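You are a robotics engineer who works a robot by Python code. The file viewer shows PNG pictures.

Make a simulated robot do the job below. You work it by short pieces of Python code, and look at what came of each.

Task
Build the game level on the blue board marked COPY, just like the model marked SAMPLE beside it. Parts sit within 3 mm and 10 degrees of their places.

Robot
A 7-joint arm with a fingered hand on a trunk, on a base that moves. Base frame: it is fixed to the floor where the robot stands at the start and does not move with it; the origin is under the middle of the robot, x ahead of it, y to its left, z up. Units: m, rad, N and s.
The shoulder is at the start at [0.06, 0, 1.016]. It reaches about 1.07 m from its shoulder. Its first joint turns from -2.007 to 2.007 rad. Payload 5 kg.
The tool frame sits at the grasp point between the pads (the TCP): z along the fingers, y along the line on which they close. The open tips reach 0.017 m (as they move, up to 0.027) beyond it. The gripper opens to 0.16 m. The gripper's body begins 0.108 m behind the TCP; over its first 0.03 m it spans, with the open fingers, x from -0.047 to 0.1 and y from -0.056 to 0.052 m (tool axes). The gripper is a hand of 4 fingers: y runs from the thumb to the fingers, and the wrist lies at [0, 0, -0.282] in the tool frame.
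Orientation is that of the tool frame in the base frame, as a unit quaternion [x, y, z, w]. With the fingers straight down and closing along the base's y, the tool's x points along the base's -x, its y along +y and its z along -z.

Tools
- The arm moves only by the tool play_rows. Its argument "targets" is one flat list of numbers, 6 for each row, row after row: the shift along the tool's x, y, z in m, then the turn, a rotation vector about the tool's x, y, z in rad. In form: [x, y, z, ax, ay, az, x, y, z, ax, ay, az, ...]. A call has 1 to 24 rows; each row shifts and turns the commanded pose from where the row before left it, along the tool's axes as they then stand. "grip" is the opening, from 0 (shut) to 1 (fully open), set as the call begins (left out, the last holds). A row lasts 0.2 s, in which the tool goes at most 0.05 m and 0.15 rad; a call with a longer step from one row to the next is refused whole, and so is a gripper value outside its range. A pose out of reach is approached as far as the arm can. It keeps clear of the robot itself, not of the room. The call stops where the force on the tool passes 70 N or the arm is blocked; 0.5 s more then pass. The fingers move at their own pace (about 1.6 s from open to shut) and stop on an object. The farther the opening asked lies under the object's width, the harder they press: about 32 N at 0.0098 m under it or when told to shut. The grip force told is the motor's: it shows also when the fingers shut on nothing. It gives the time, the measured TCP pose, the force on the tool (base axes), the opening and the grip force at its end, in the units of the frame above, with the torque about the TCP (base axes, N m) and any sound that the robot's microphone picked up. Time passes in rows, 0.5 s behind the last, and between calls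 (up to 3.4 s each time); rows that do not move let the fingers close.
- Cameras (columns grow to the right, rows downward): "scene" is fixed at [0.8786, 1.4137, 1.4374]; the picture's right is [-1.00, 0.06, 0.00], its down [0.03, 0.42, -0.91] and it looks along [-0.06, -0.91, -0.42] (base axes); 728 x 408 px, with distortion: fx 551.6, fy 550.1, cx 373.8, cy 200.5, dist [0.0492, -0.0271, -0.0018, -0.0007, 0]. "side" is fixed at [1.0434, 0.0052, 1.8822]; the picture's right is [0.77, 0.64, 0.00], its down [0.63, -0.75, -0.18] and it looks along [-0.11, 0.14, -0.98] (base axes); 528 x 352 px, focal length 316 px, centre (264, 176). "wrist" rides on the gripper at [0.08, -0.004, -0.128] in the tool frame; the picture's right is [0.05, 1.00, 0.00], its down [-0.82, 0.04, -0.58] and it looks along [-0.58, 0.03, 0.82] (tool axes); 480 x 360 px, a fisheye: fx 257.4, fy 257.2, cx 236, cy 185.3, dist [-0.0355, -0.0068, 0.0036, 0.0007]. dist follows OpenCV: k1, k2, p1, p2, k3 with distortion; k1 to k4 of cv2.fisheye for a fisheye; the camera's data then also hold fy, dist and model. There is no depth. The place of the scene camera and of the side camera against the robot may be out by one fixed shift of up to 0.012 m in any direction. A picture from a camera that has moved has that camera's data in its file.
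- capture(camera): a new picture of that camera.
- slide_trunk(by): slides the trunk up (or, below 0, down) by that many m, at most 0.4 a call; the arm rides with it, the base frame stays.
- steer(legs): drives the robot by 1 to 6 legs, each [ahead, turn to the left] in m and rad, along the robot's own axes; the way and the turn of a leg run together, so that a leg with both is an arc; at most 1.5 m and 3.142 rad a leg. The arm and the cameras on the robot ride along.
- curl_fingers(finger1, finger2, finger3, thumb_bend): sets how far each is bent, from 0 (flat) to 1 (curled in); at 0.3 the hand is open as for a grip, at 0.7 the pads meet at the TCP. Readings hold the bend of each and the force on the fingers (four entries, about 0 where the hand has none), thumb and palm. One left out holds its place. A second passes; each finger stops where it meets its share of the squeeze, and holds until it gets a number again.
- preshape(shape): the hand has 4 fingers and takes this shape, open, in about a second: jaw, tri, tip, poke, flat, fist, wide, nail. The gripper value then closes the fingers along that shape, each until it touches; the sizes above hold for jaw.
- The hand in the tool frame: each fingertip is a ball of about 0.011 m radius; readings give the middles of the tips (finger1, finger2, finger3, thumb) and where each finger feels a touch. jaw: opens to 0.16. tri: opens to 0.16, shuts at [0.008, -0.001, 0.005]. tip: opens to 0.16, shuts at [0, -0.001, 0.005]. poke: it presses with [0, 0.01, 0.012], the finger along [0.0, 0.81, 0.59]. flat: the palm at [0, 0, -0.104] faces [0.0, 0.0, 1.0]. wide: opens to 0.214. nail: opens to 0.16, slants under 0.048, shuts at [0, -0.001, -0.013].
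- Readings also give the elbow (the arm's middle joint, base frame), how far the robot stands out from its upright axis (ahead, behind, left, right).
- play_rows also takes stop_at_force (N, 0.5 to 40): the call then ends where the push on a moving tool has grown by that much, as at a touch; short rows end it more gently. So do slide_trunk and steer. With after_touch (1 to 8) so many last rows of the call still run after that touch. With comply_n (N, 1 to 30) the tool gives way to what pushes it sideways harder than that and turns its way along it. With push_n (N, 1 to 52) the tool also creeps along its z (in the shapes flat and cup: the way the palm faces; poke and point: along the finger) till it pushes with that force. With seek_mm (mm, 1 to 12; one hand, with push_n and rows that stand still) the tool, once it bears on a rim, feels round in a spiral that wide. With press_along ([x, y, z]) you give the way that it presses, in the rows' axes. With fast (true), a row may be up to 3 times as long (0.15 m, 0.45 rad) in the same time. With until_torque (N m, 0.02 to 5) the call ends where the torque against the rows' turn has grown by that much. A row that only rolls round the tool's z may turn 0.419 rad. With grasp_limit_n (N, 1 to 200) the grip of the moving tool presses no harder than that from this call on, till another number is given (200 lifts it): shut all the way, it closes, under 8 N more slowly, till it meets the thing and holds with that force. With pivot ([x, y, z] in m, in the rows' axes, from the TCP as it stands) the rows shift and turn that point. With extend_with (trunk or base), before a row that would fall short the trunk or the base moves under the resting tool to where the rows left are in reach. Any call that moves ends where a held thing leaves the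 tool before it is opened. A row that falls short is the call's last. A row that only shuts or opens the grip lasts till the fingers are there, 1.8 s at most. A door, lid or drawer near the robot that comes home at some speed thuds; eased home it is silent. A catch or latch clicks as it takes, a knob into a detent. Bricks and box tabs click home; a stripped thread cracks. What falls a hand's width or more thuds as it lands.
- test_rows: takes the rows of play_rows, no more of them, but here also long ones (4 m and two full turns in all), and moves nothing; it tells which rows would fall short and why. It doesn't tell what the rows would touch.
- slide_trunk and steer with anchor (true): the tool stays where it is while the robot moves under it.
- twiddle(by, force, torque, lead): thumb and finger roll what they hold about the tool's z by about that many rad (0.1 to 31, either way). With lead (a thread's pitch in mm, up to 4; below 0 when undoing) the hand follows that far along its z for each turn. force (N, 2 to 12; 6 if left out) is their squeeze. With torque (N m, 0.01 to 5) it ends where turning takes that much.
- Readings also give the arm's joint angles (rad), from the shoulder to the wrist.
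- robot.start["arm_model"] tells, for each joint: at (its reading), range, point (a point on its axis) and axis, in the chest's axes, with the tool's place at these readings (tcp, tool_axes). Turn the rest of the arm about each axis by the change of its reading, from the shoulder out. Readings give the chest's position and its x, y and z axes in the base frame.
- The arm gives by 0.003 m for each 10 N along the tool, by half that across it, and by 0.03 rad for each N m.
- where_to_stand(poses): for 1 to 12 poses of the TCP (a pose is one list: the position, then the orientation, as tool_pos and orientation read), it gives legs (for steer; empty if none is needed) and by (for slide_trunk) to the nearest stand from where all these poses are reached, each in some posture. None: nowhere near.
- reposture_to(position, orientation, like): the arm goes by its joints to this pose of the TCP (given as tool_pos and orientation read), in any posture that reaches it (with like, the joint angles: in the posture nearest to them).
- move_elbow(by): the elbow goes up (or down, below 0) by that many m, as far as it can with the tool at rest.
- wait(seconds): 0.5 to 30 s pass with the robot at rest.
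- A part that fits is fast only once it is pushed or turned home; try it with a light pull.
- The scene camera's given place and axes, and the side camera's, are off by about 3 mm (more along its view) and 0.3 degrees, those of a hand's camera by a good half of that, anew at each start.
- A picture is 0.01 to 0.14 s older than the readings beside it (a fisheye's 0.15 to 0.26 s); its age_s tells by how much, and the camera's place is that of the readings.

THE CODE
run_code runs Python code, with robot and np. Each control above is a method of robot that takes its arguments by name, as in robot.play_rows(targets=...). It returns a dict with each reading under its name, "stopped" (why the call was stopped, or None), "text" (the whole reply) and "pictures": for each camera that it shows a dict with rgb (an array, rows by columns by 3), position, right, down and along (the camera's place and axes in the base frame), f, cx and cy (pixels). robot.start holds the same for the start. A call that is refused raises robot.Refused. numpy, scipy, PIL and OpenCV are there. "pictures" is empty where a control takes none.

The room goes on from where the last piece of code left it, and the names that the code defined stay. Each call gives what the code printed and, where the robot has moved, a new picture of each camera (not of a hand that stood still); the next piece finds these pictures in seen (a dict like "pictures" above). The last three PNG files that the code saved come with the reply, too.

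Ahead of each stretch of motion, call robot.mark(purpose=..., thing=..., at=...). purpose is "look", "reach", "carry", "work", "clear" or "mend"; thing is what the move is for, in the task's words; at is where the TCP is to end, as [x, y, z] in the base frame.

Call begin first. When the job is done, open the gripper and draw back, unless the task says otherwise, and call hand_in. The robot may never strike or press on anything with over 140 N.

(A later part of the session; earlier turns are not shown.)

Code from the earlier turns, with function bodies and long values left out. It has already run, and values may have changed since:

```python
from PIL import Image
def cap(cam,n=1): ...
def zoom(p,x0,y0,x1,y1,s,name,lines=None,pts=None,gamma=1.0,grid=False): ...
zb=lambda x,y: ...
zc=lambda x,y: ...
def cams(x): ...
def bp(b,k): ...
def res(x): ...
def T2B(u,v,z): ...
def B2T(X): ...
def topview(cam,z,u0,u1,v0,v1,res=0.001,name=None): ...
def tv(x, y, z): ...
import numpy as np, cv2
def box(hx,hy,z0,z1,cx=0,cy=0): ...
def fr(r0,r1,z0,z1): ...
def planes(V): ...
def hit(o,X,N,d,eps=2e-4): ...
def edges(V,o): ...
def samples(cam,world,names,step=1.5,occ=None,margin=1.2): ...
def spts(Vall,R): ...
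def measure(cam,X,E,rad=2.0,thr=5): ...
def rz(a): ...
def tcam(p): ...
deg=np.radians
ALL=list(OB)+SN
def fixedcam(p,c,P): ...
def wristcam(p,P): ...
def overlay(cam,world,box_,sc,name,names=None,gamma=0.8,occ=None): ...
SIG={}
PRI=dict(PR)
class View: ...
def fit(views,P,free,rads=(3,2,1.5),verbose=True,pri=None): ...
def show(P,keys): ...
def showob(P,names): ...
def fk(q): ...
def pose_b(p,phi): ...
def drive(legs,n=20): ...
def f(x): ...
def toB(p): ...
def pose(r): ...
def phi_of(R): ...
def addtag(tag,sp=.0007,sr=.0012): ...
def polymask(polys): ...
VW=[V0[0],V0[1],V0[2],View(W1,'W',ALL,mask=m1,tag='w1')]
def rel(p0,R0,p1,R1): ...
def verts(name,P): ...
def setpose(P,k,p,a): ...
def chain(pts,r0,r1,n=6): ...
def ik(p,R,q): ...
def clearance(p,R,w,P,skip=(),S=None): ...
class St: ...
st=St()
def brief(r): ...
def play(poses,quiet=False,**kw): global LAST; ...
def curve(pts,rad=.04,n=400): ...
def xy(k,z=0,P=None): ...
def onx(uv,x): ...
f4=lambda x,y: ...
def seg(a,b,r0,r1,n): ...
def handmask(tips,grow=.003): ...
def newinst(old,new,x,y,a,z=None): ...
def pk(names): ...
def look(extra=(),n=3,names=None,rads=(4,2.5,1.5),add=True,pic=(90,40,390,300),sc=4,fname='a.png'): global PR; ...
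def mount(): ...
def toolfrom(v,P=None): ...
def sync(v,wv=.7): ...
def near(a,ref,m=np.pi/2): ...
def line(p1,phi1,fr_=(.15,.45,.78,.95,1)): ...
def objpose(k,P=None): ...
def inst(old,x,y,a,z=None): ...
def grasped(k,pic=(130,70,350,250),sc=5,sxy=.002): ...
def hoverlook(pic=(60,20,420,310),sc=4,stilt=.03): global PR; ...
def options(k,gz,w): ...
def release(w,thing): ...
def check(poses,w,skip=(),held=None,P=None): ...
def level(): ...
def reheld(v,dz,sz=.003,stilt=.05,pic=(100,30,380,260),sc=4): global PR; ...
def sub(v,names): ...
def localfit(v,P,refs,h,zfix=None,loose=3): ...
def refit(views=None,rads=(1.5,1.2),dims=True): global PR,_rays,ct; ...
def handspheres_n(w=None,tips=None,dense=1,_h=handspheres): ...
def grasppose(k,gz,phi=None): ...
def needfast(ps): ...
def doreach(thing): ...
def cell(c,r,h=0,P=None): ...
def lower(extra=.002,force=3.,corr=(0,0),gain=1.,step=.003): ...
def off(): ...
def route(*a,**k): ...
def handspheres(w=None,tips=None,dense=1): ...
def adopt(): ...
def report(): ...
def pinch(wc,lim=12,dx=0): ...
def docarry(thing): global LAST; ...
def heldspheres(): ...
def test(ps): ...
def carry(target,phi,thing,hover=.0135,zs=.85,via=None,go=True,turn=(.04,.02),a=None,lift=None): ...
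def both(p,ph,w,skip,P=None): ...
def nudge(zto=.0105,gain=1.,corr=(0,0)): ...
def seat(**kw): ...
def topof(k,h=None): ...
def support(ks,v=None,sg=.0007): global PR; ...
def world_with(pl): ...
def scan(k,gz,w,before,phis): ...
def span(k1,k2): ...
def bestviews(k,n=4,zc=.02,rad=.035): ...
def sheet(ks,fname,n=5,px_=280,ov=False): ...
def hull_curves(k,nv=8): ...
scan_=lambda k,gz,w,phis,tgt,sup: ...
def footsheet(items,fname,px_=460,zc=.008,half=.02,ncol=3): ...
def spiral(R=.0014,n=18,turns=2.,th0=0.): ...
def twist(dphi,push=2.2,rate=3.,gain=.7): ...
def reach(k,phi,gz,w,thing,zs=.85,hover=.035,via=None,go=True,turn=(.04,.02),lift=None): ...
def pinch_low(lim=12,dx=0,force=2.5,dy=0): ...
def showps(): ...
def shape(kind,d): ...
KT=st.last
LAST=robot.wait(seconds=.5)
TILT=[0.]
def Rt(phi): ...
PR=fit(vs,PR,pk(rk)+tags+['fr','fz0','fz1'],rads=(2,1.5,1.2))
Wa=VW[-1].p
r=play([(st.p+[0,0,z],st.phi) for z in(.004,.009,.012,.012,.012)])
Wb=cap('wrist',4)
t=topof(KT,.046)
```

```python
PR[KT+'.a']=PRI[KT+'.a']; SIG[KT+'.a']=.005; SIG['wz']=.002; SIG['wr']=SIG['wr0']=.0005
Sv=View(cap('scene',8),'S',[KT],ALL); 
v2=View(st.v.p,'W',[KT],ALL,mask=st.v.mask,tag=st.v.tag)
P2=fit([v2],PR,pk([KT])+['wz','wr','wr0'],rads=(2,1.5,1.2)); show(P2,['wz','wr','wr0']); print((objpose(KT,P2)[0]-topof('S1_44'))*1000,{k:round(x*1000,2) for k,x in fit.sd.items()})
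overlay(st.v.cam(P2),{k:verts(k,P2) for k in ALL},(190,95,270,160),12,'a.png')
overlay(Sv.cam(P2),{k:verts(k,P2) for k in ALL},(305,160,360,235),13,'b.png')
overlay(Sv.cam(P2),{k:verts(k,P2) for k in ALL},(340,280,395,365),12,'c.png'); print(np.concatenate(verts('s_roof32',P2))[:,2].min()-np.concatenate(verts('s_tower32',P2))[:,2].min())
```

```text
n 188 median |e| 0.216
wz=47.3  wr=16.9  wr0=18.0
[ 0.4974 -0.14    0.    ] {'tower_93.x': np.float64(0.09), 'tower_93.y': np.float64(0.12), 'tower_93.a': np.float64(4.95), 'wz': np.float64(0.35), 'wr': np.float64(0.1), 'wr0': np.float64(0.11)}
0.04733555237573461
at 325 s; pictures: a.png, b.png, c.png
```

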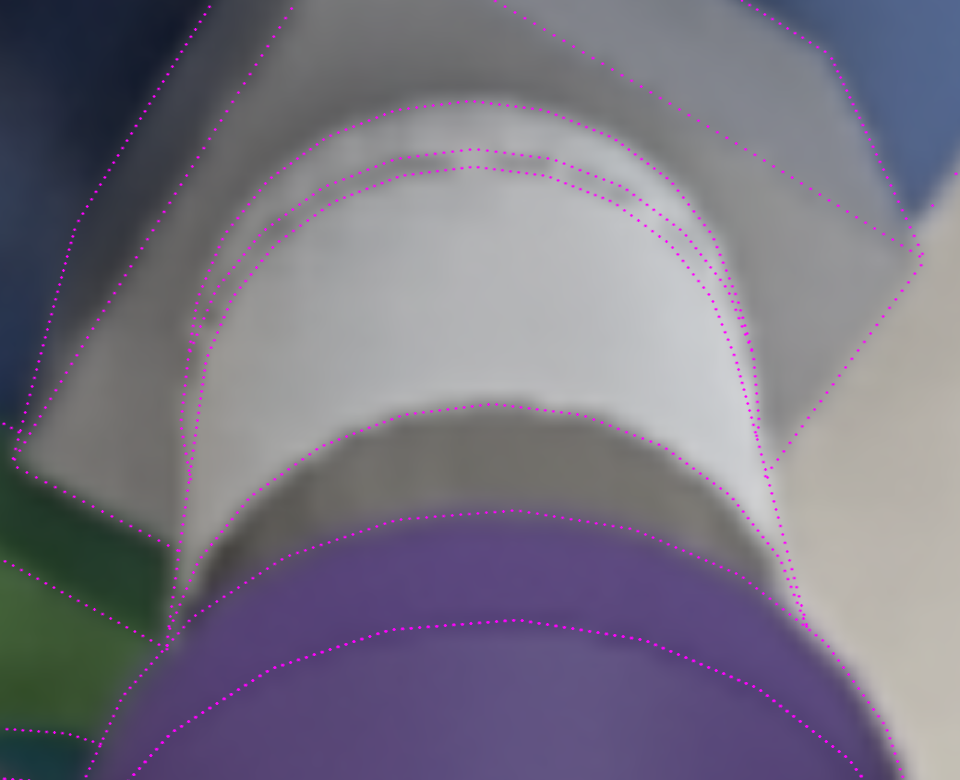

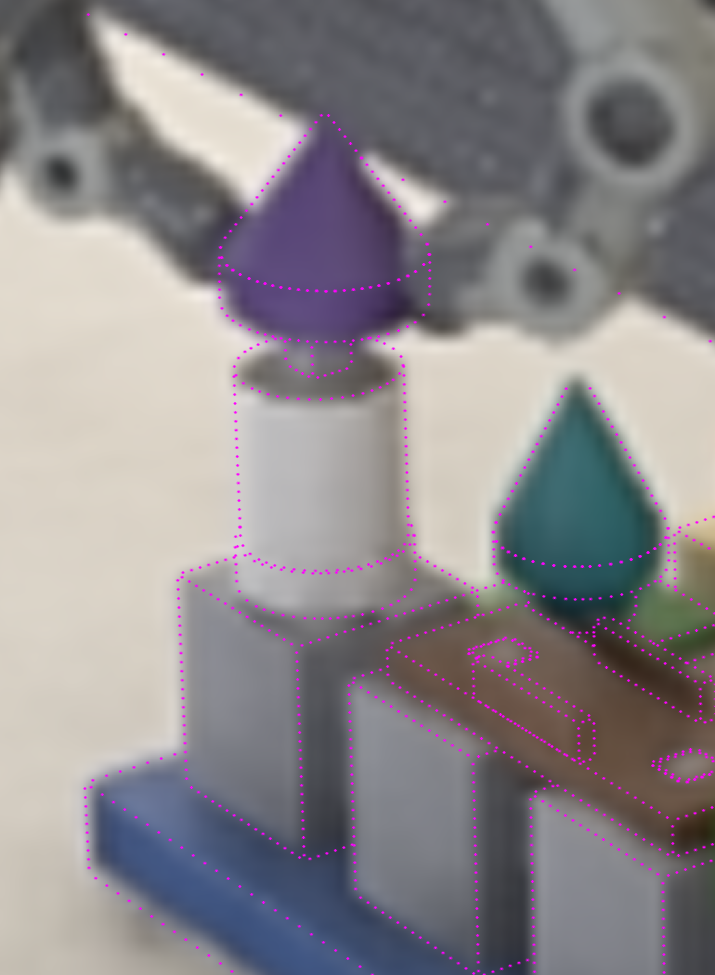

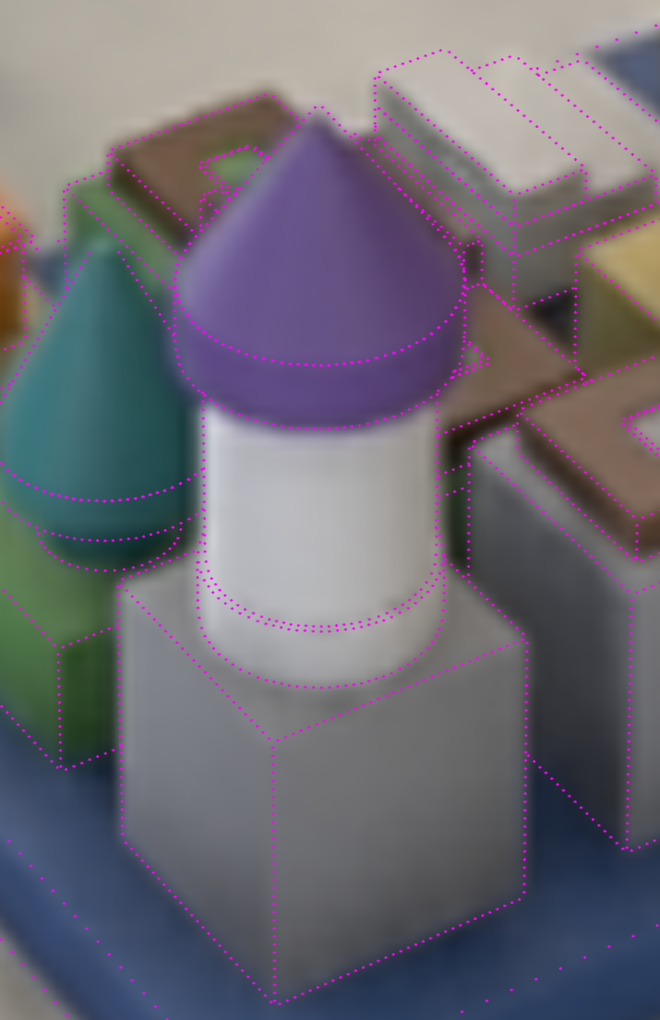

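```python
PR=P2
for k in('wz','wr','wr0',KT+'.x',KT+'.y'): PRI[k]=PR[k]
t=topof(KT,.0474); st.target=(t,st.target[1]); print(off()*1000)
nudge(.0105,gain=.88)
if np.abs(off()[:2]).max()<.0013: lower(gain=.8,force=2.,extra=.001)
```

```text
[ 2.009 -3.246 12.427]
n 2659 median |e| 0.319
n 215 median |e| 0.249
w104 [ 1.1 -0.1 -0.3  1.5 -0.2 -0.3] held - predicted [ 0.18  0.52 -0.67] da 0.0 tilt deg [ 1.5 -1.2]
held - target [-0.03  0.51 10.83] yaw -0.2
asked [-1.77  2.86 -1.93] got [-2.04  3.75 -1.59] F [0.3, 0.1, 0.2]
t 327.2 stop stopped in row 5: the force on the tool changed by as much as was asked; the commanded pose now lies on the row's line, as far along as the tool got | p [0.0904 0.0649 0.8724] phi -150.26 tilt [ 0.0008 -0.005 ] | est [0.0904 0.0649 0.8724] -150.26 | F [0.1144 0.8871 0.8   ] w 0.0367 gf 7.5 [0.0, 7.3, 0.0, 0.1, 7.6, 0.0]
   tips [0.0003, 0.0292, -0.0113] [0.0001, -0.032, -0.0139] q [-0.244, 0.239, 0.082, 2.051, -0.342, 0.972, 0.874] trunk -0.625
    ['touch: [-, [0.0005, 0.0207, -0.0111], -, [0.0003, -0.0217, -0.0123]]', "joints allow a turn about the tool's z of: [2.269, -4.363]", "stopped in row 5: the force on the tool changed by as much as was asked; the commanded pose now lies on the row's line, as far along as the tool got"]
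n 2627 median |e| 0.318
n 223 median |e| 0.224
w105 [-0.1 -0.6 -0.3  1.1  1.6 -1.7] held - predicted [ 0.3   0.18 -0.37] da 0.0 tilt deg [ 0.4 -0.3]
held - target [-0.04  0.43  6.08] yaw -0.2
at 327 s; pictures: scene, wrist, side, a.png
```

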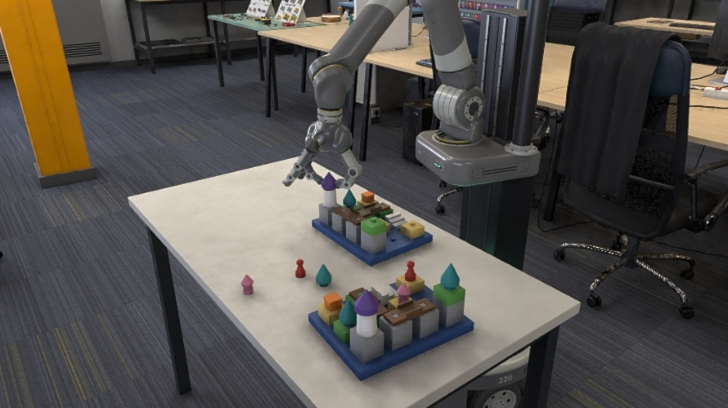

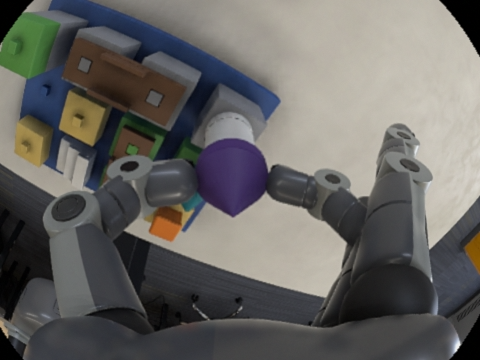

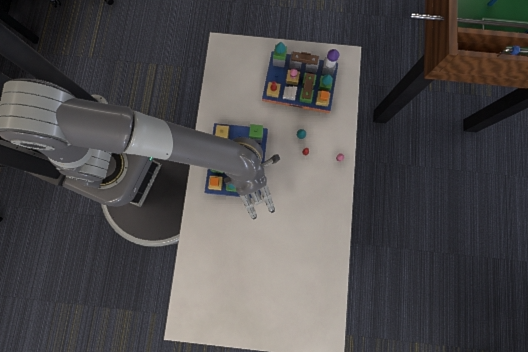

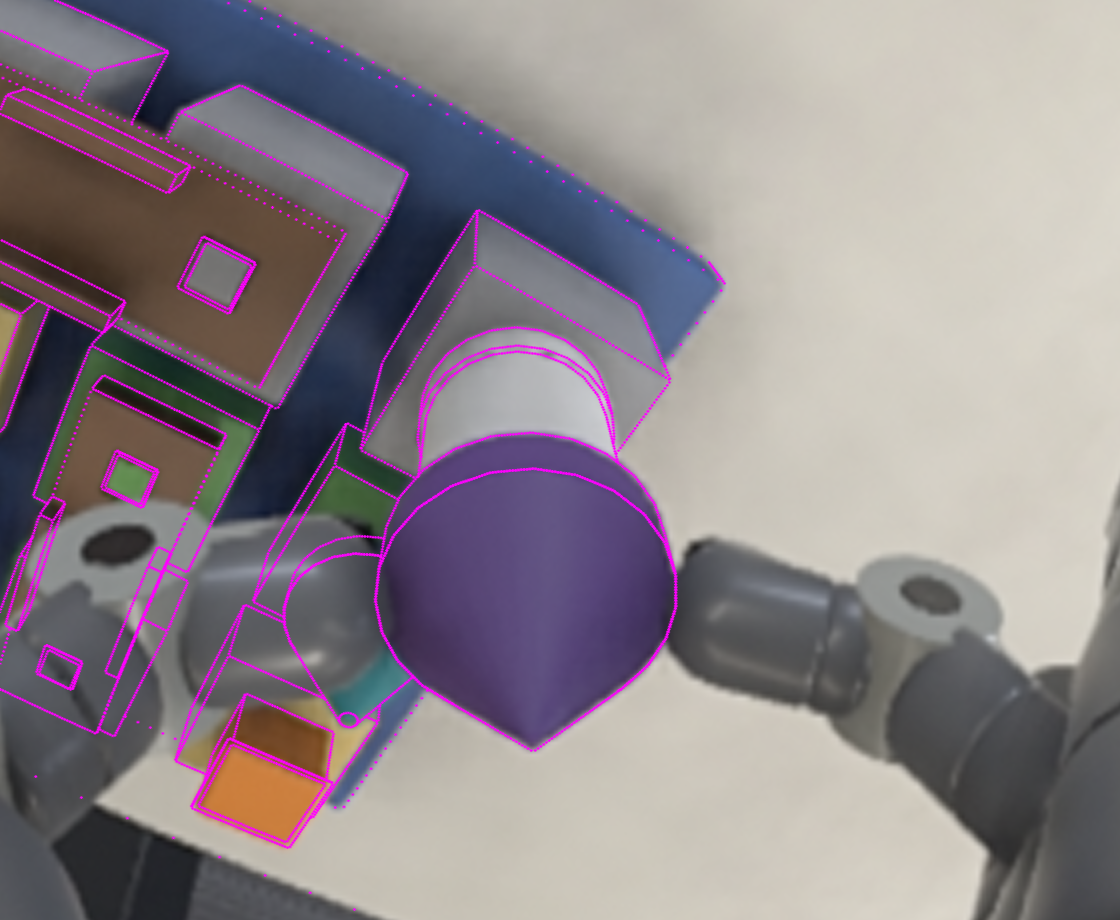

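```python
Sv=View(cap('scene',12),'S',[KT],ALL)
a=overlay(Sv.cam(PR),{k:verts(k,PR) for k in ALL},(310,168,350,218),17,None); b=zoom(Sv.p,310,168,350,218,17,None,gamma=.8)
Image.fromarray(np.hstack([a,b])).save('a.png'); print(np.round(Sv.p['f32'][186:202,327:333].mean((1,2))))
```

```text
[ 72.  72.  70.  58.  80. 158. 159. 155. 155. 156. 156. 155. 154. 155. 156. 154.]
at 327 s; pictures: a.png
```

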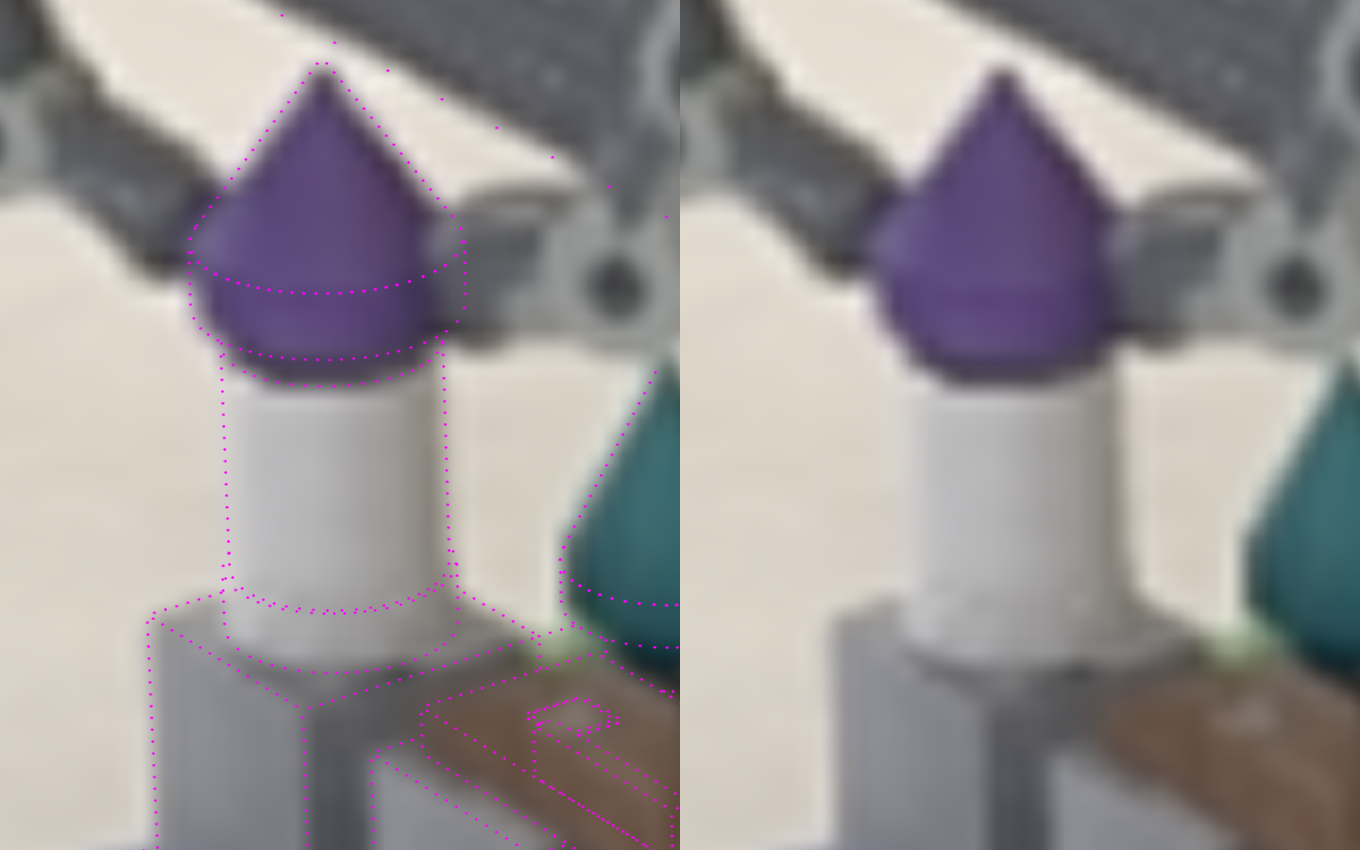

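```python
robot.mark(purpose='work',thing='roof',at=toB(st.p-[0,0,.006]))
twist(5,push=2.2,rate=1.7,gain=.7)
Sv=View(cap('scene',8),'S',[KT],ALL)
a=overlay(Sv.cam(PR),{k:verts(k,PR) for k in ALL},(310,168,350,218),14,None); b=zoom(Sv.p,310,168,350,218,14,None,gamma=.8)
Image.fromarray(np.hstack([a,b])).save('b.png'); print(np.round(Sv.p['f32'][186:202,327:333].mean((1,2))))
```

```text
t 328.5 phi -145.1 sank 0.0 mm F [0.1, -0.4, 2.9] [0.01, -0.04, -0.01] None
n 2561 median |e| 0.341
n 222 median |e| 0.238
w106 [ 0.5 -1.5 -0.6 -0.3  0.7 -1.2] held - predicted [ 0.38  0.34 -0.31] da 0.0 tilt deg [-0.8  2.3]
held - target [0.19 0.13 6.24] yaw 4.9
[ 73.  73.  70.  66.  80. 156. 159. 156. 156. 157. 159. 158. 158. 158. 158. 156.]
at 329 s; pictures: scene, wrist, side, a.png, b.png
```

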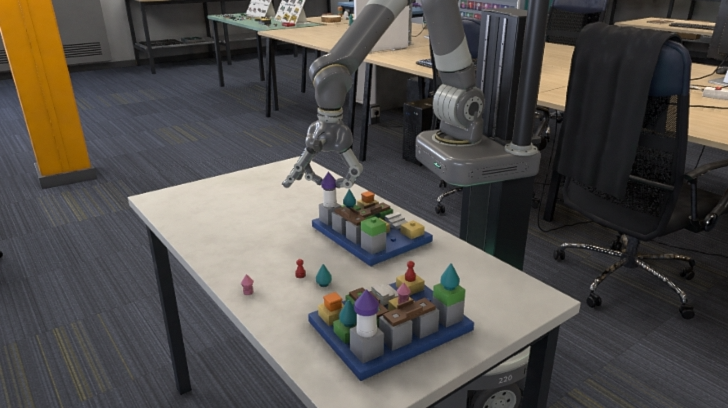

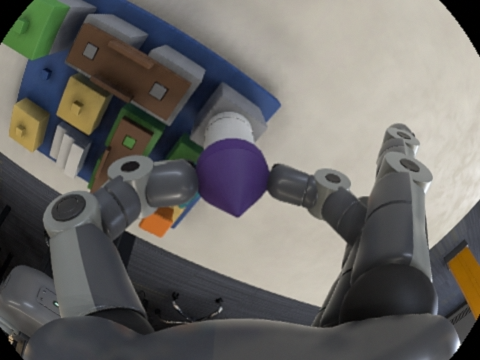

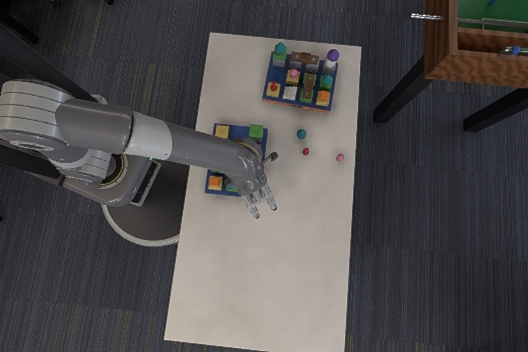

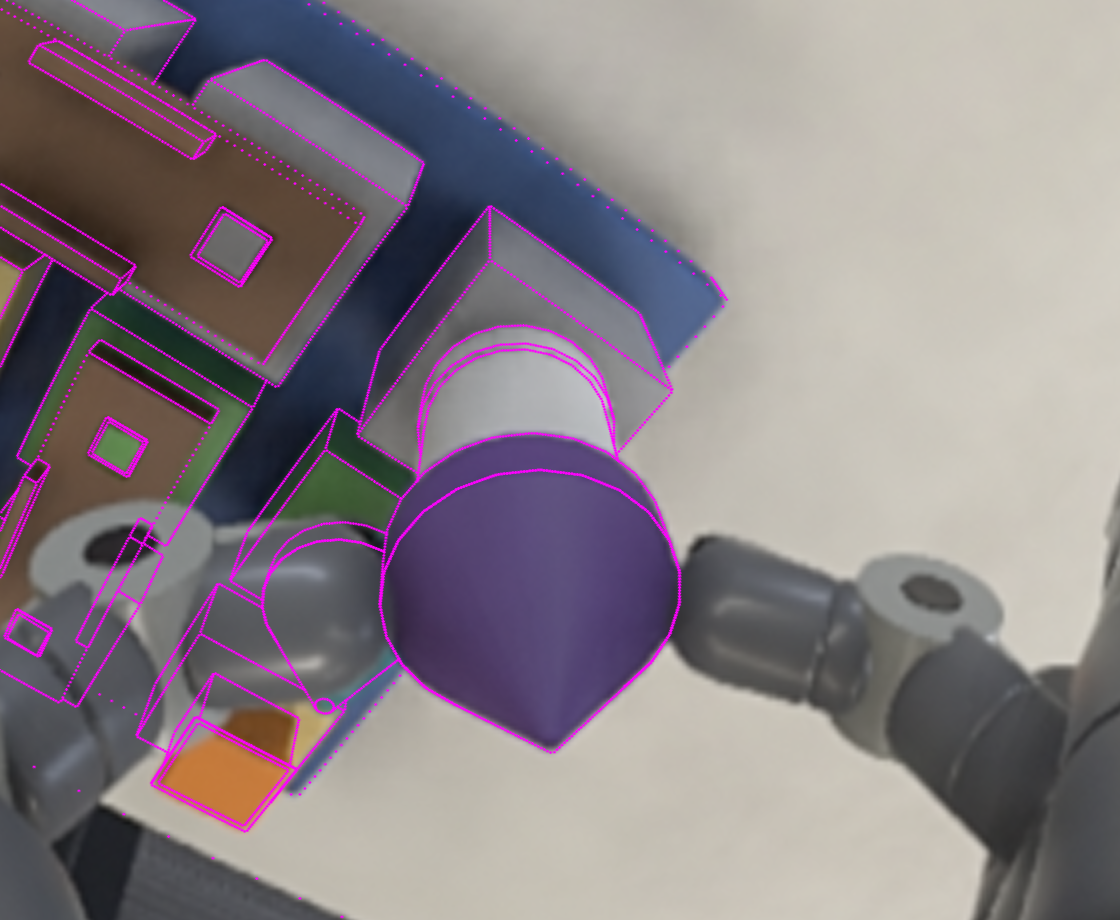

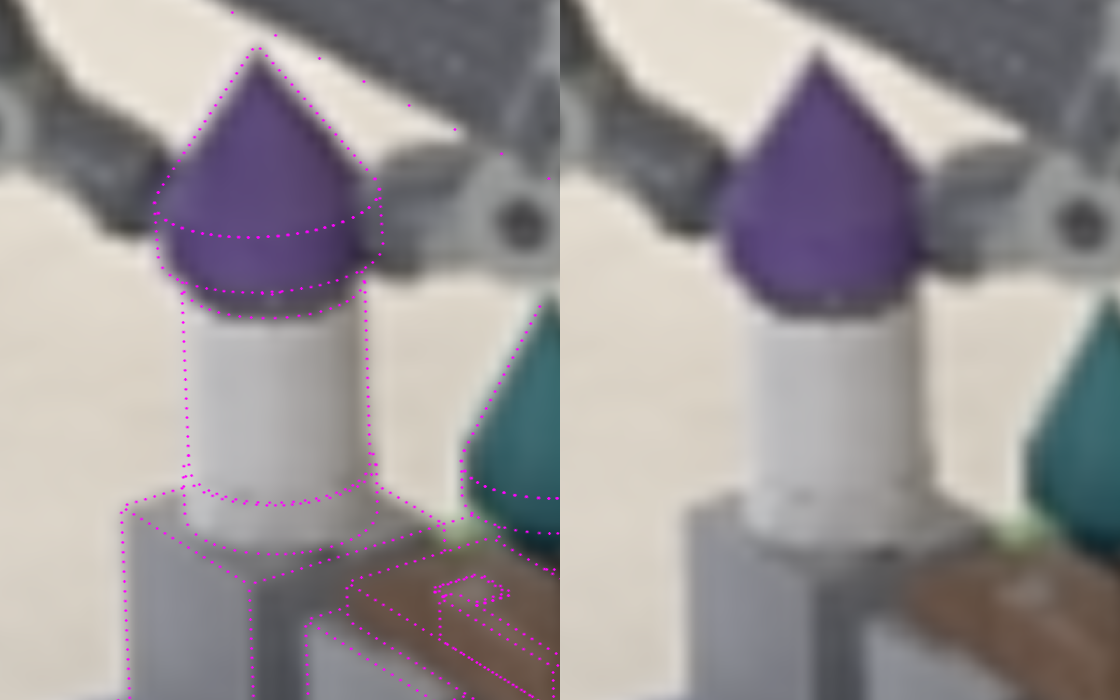

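```python
G={v.tag:v for v in VW if v.tag}
Image.fromarray(np.vstack([np.hstack([zoom(G[t].p,160,120,305,230,4.8,None,gamma=.8) for t in tt]) for tt in(('w103','w104'),('w105','w106'))])).save('a.png')
print(LAST['text'])
```

```text
t: 328.5
tool_pos: [0.907, 0.0914, 0.8724]
orientation: [0.825, 0.565, 0.015, 0.02]
contact_force: [0.1, -0.4, 2.9]
mean force: [0.24, -0.05, 2.24]
wrist_torque: [0.01, -0.04, -0.01]
grip_width: 0.0359
gripper_force: 8.1
shape: nail
bend: [0.17, 0.65, 0.22, 0.5]
finger forces: [0.0, 7.5, 0.1, 0.1, 7.3, 0.0]
fingertips: [[0.0296, 0.1053, -0.0004], [-0.0006, 0.0288, -0.011], [-0.03, 0.0996, 0.0026], [-0.0007, -0.0315, -0.0144]]
touch: [-, [-0.0002, 0.0211, -0.0104], -, [-0.0003, -0.021, -0.0132]]
joint angles: [-0.232, 0.236, 0.094, 2.054, -0.342, 0.965, 0.789]
elbow: [0.6347, -0.0945, 1.3867]
joints allow a turn about the tool's z of: [2.269, -4.363]
trunk travel left (down, up): [-0.625, 0.365]
robot x, y, heading: [0.4737, -0.1786, 0.296]
stands out: [0.618, 0.302, 0.345, 0.345]
chest position: [0.47, -0.1814, 1.0153]
chest axes: [[0.9567, 0.291, 0.0], [-0.291, 0.9567, -0.0001], [-0.0001, 0.0, 1.0]]
at 329 s; pictures: a.png
```

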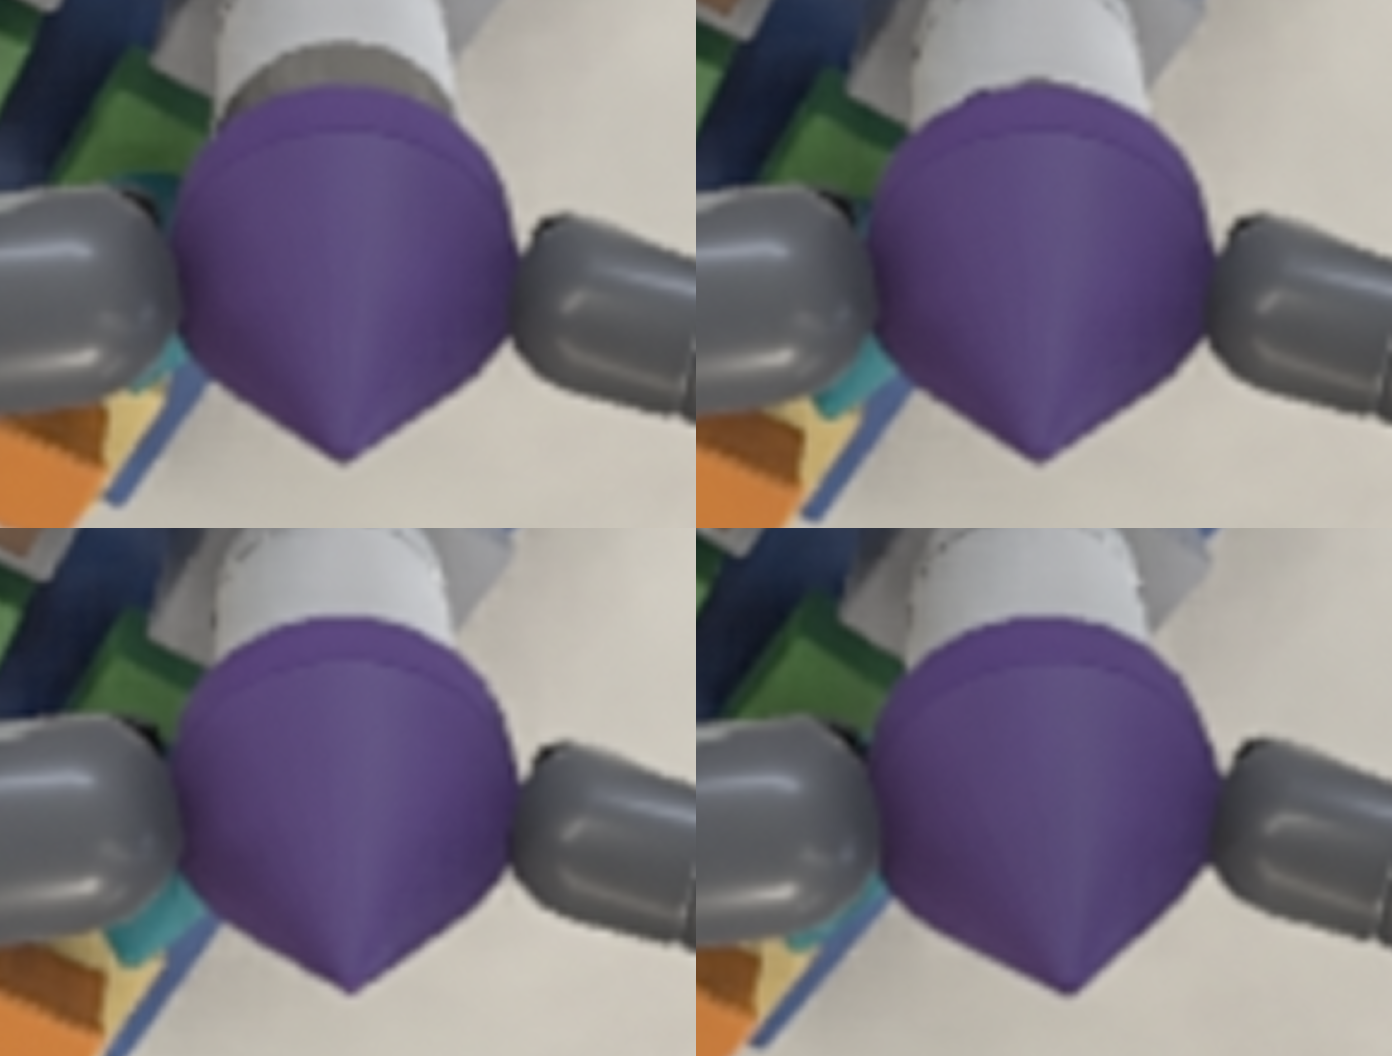

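```python
adopt(); print(st.int*1000)
def twist(dphi,push=2.2,rate=3.,gain=.7,corr=(0,0),**kw):
    p,R=objpose(st.held); d=np.r_[(st.target[0]-p)[:2]*gain,0]+Rt(st.phi)@[*corr,0]; d[2]=0; n=int(np.ceil(abs(dphi)/rate)); e=Rt(st.phi)@st.int; e[2]=0
    ps=[(st.p+d+e-rz(deg(dphi)*i/n)@e,st.phi+deg(dphi)*i/n) for i in range(1,n+1)]; ps+=[ps[-1]]*3
    z0=pose(LAST)[0][2]; r=play(ps,push_n=push,quiet=True,**kw); pm,Rm=pose(r)
    print('t',r['t'],'phi %.1f'%np.degrees(st.phi),'sank %.1f mm'%((z0-pm[2])*1000),'F',r['mean force'],r['wrist_torque'],r['stopped'],r.get('touch'),r['finger forces'])
    st.v=hoverlook(pic=(100,30,380,260)); return off()[2]
TILT[0]=deg(-4.3)
twist(13,push=1.5,rate=2.6,gain=.7,corr=(0,-.0004),w=0,grasp_limit_n=11)
```

```text
[ 0.0421 -0.3739 -0.7367]
t 330.3 phi -132.4 sank -0.1 mm F [0.31, 0.63, 1.33] [0.04, 0.01, 0.02] None [None, [-0.0003, 0.0214, -0.0106], None, [-0.0008, -0.0206, -0.0129]] [0.0, 9.8, 0.0, 0.0, 9.8, 0.0]
n 2537 median |e| 0.341
n 225 median |e| 0.25
w107 [-0.1 -0.6  0.7  1.8  1.5  1.5] held - predicted [-0.32  0.07 -0.23] da 0.0 tilt deg [1.9 1.8]
held - target [-0.72 -0.74  6.7 ] yaw 17.7
at 330 s; pictures: scene, wrist, side, a.png
```

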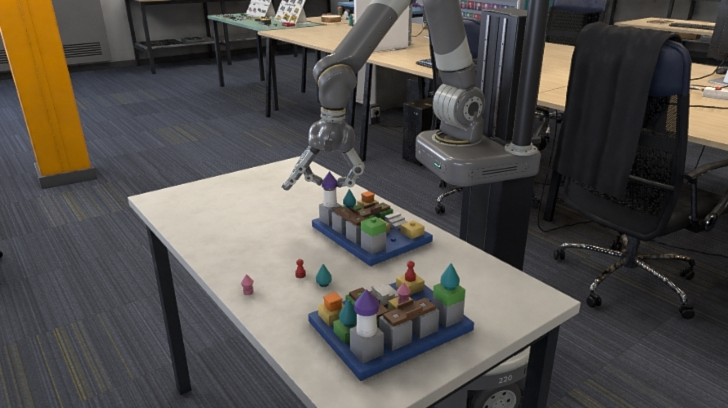

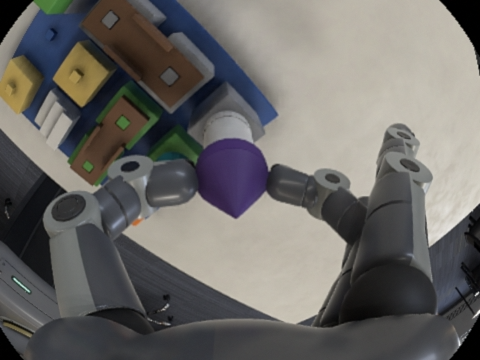

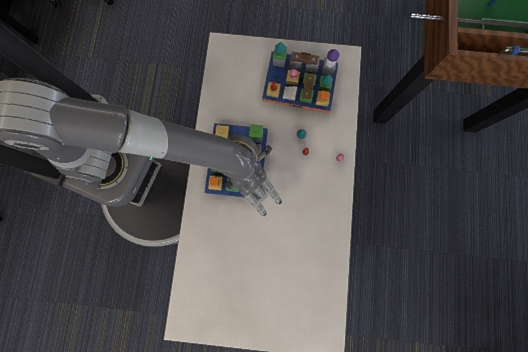

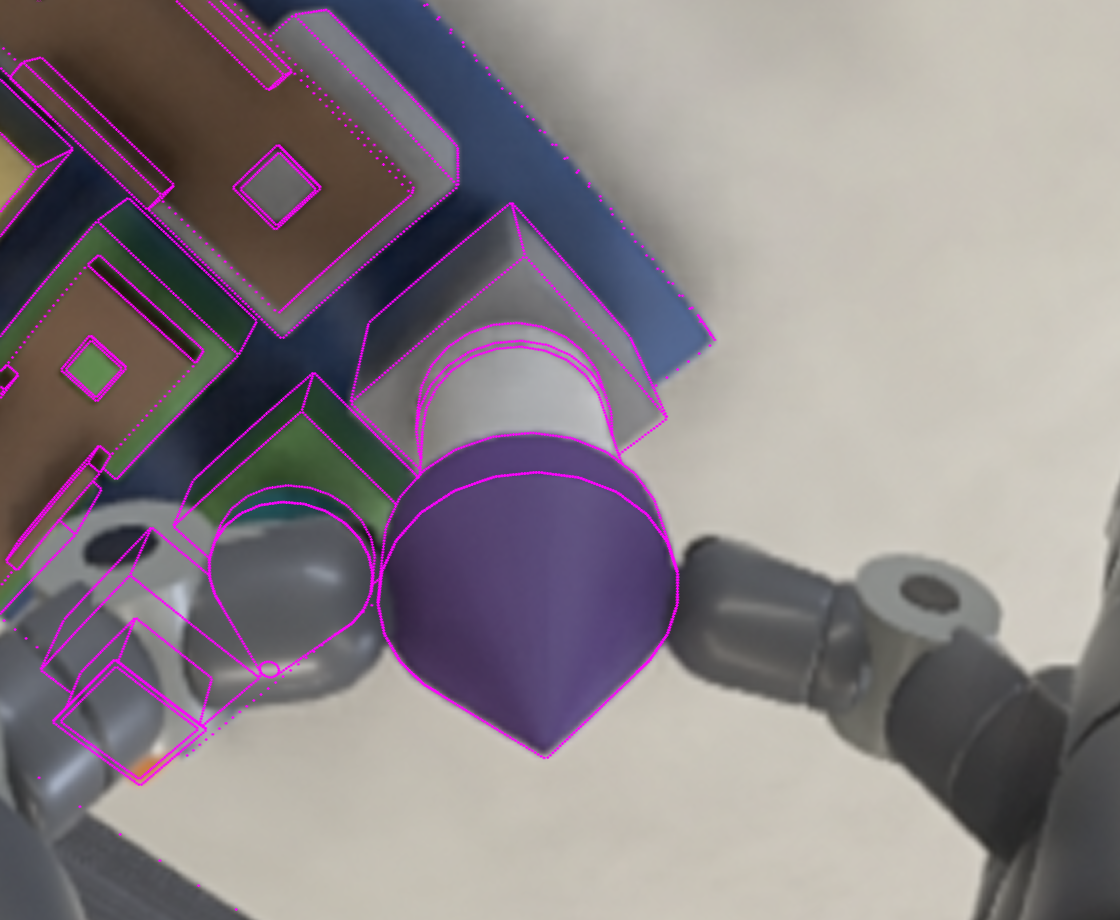

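```python
adopt()
for i in range(2):
    z=twist(20,push=1.6,rate=3.,gain=.8); adopt()
    if z<.0053 or np.abs(off()[:2]).max()>.0015 or max(abs(PR[st.held+'.rx']),abs(PR[st.held+'.ry']))>deg(4): break
```

```text
t 332.5 phi -112.3 sank -1.4 mm F [-0.38, 0.83, 1.5] [0.02, -0.02, 0.02] None [None, [0.0002, 0.0205, -0.0096], None, [0.0007, -0.0213, -0.0122]] [0.0, 9.8, 0.0, 0.1, 10.2, 0.1]
n 2506 median |e| 0.387
n 241 median |e| 0.27
w108 [ 0.4 -1.4  1.1  2.4  0.9  1.3] held - predicted [-0.1  -0.06 -0.17] da 0.0 tilt deg [1.4 3.2]
held - target [-0.09 -0.69  6.61] yaw 37.8
t 334.7 phi -92.4 sank -0.2 mm F [-0.2, 0.86, 1.29] [0.0, 0.04, 0.02] None [None, [0.0, 0.021, -0.01], None, [0.0004, -0.0211, -0.0113]] [0.0, 9.4, 0.0, 0.1, 9.2, 0.1]
n 2605 median |e| 0.421
n 231 median |e| 0.297
w109 [ 0.  -1.3  0.2  3.8 -0.8 -0.3] held - predicted [-0.25 -0.13 -0.29] da 0.0 tilt deg [1.4 4.3]
held - target [-0.09 -0.82  6.36] yaw 57.8
at 335 s; pictures: scene, wrist, side, a.png
```

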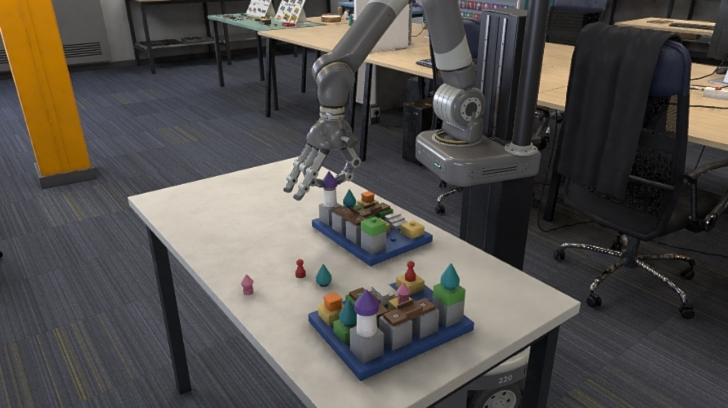

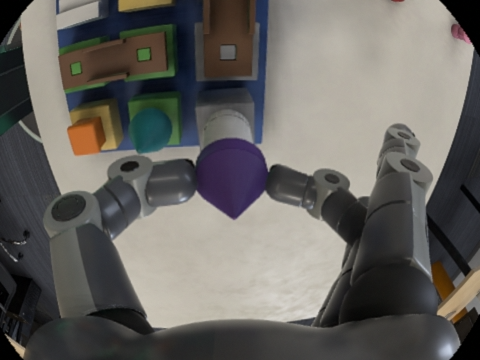

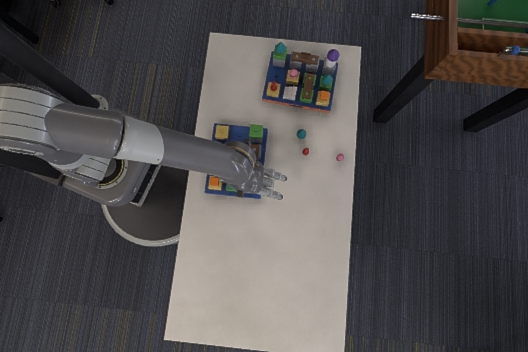

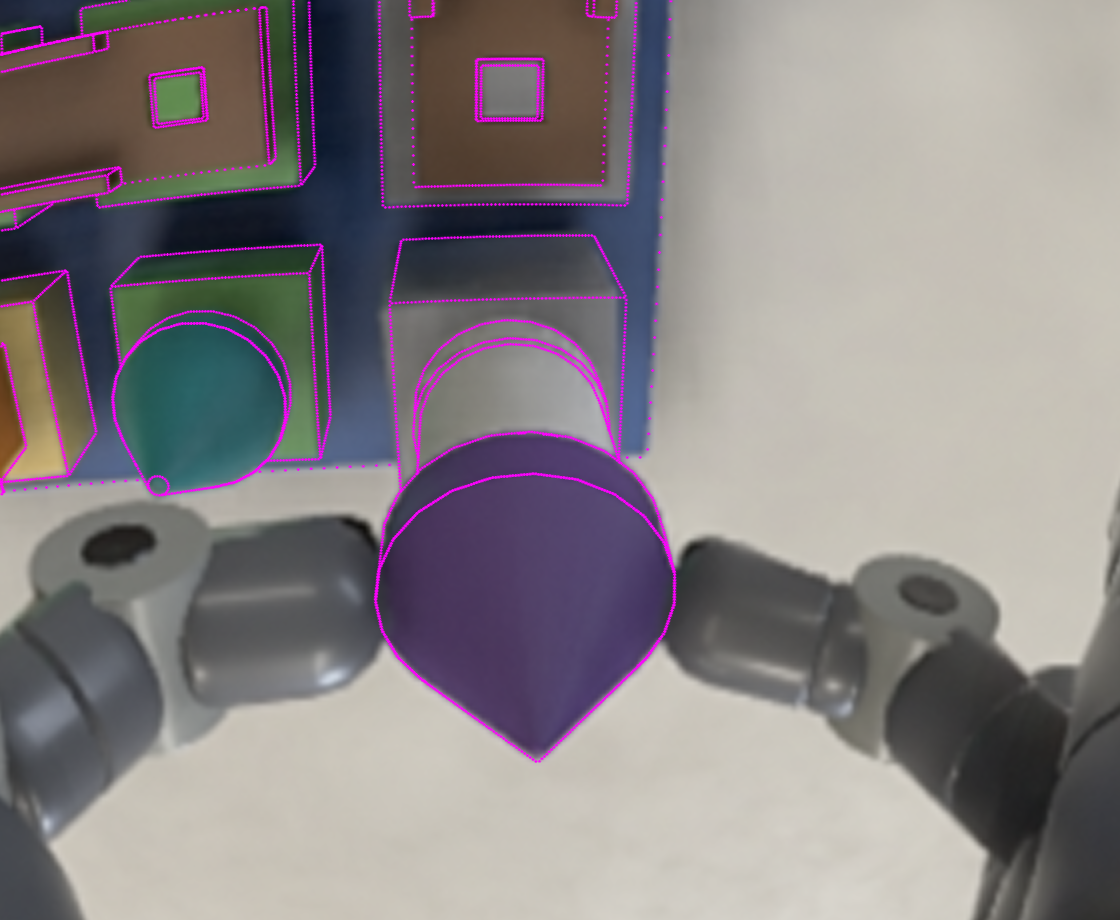

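```python
for k in('S1_44',KT):
    SIG[k+'.x']=SIG[k+'.y']=.001
SIG['S1_44.a']=.1; SIG[KT+'.rx']=SIG[KT+'.ry']=.02
for tg in('w103','w105','w106','w107','w108','w109'):
    v=[u for u in VW if u.tag==tg][0]
    P2=fit([View(v.p,'W',['S1_44',KT],v.present,mask=v.mask,tag=v.tag)],PR,pk(['S1_44'])+[KT+e for e in('.x','.y','.rx','.ry')],rads=(4,2.5,1.5),verbose=False)
    print(tg,'S1',((objpose('S1_44',P2)[0]-objpose('S1_44')[0])*1000).round(2),'yaw %.1f'%np.degrees(near(P2['S1_44.a'],0)),'tower',((objpose(KT,P2)[0]-objpose(KT)[0])*1000).round(2),np.degrees([P2[KT+'.rx'],P2[KT+'.ry']]).round(1))
a=overlay(v.cam(P2),{k:verts(k,P2) for k in ALL},(185,80,275,170),8,None); b=zoom(v.p,185,80,275,170,8,None,gamma=.8); Image.fromarray(np.hstack([a,b])).save('a.png')
Sv=View(cap('scene',12),'S',[KT],ALL)
a=overlay(Sv.cam(PR),{k:verts(k,PR) for k in ALL},(310,168,352,228),16,None); b=zoom(Sv.p,310,168,352,228,16,None,gamma=.8)
Image.fromarray(np.hstack([a,b])).save('b.png')
```

```text
w103 S1 [-0.06 -0.04  0.  ] yaw 0.1 tower [0.07 0.02 0.  ] [ 0.1 -0.2]
w105 S1 [ 0.06 -0.07  0.  ] yaw 0.1 tower [ 0.21 -0.13  0.  ] [-0.4  0.7]
w106 S1 [ 0.01 -0.06  0.  ] yaw 0.3 tower [ 0.21 -0.24  0.  ] [ 0.7 -0.4]
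w107 S1 [-0.38 -0.65  0.  ] yaw 2.2 tower [-0.24 -0.53  0.  ] [0.  1.2]
w108 S1 [-0.31 -0.37  0.  ] yaw 2.4 tower [-0.   -0.42  0.  ] [-0.7 -0.1]
w109 S1 [-0.36 -0.7   0.  ] yaw 3.0 tower [-0.29 -0.3   0.  ] [-0.2 -0.1]
at 335 s; pictures: a.png, b.png
```

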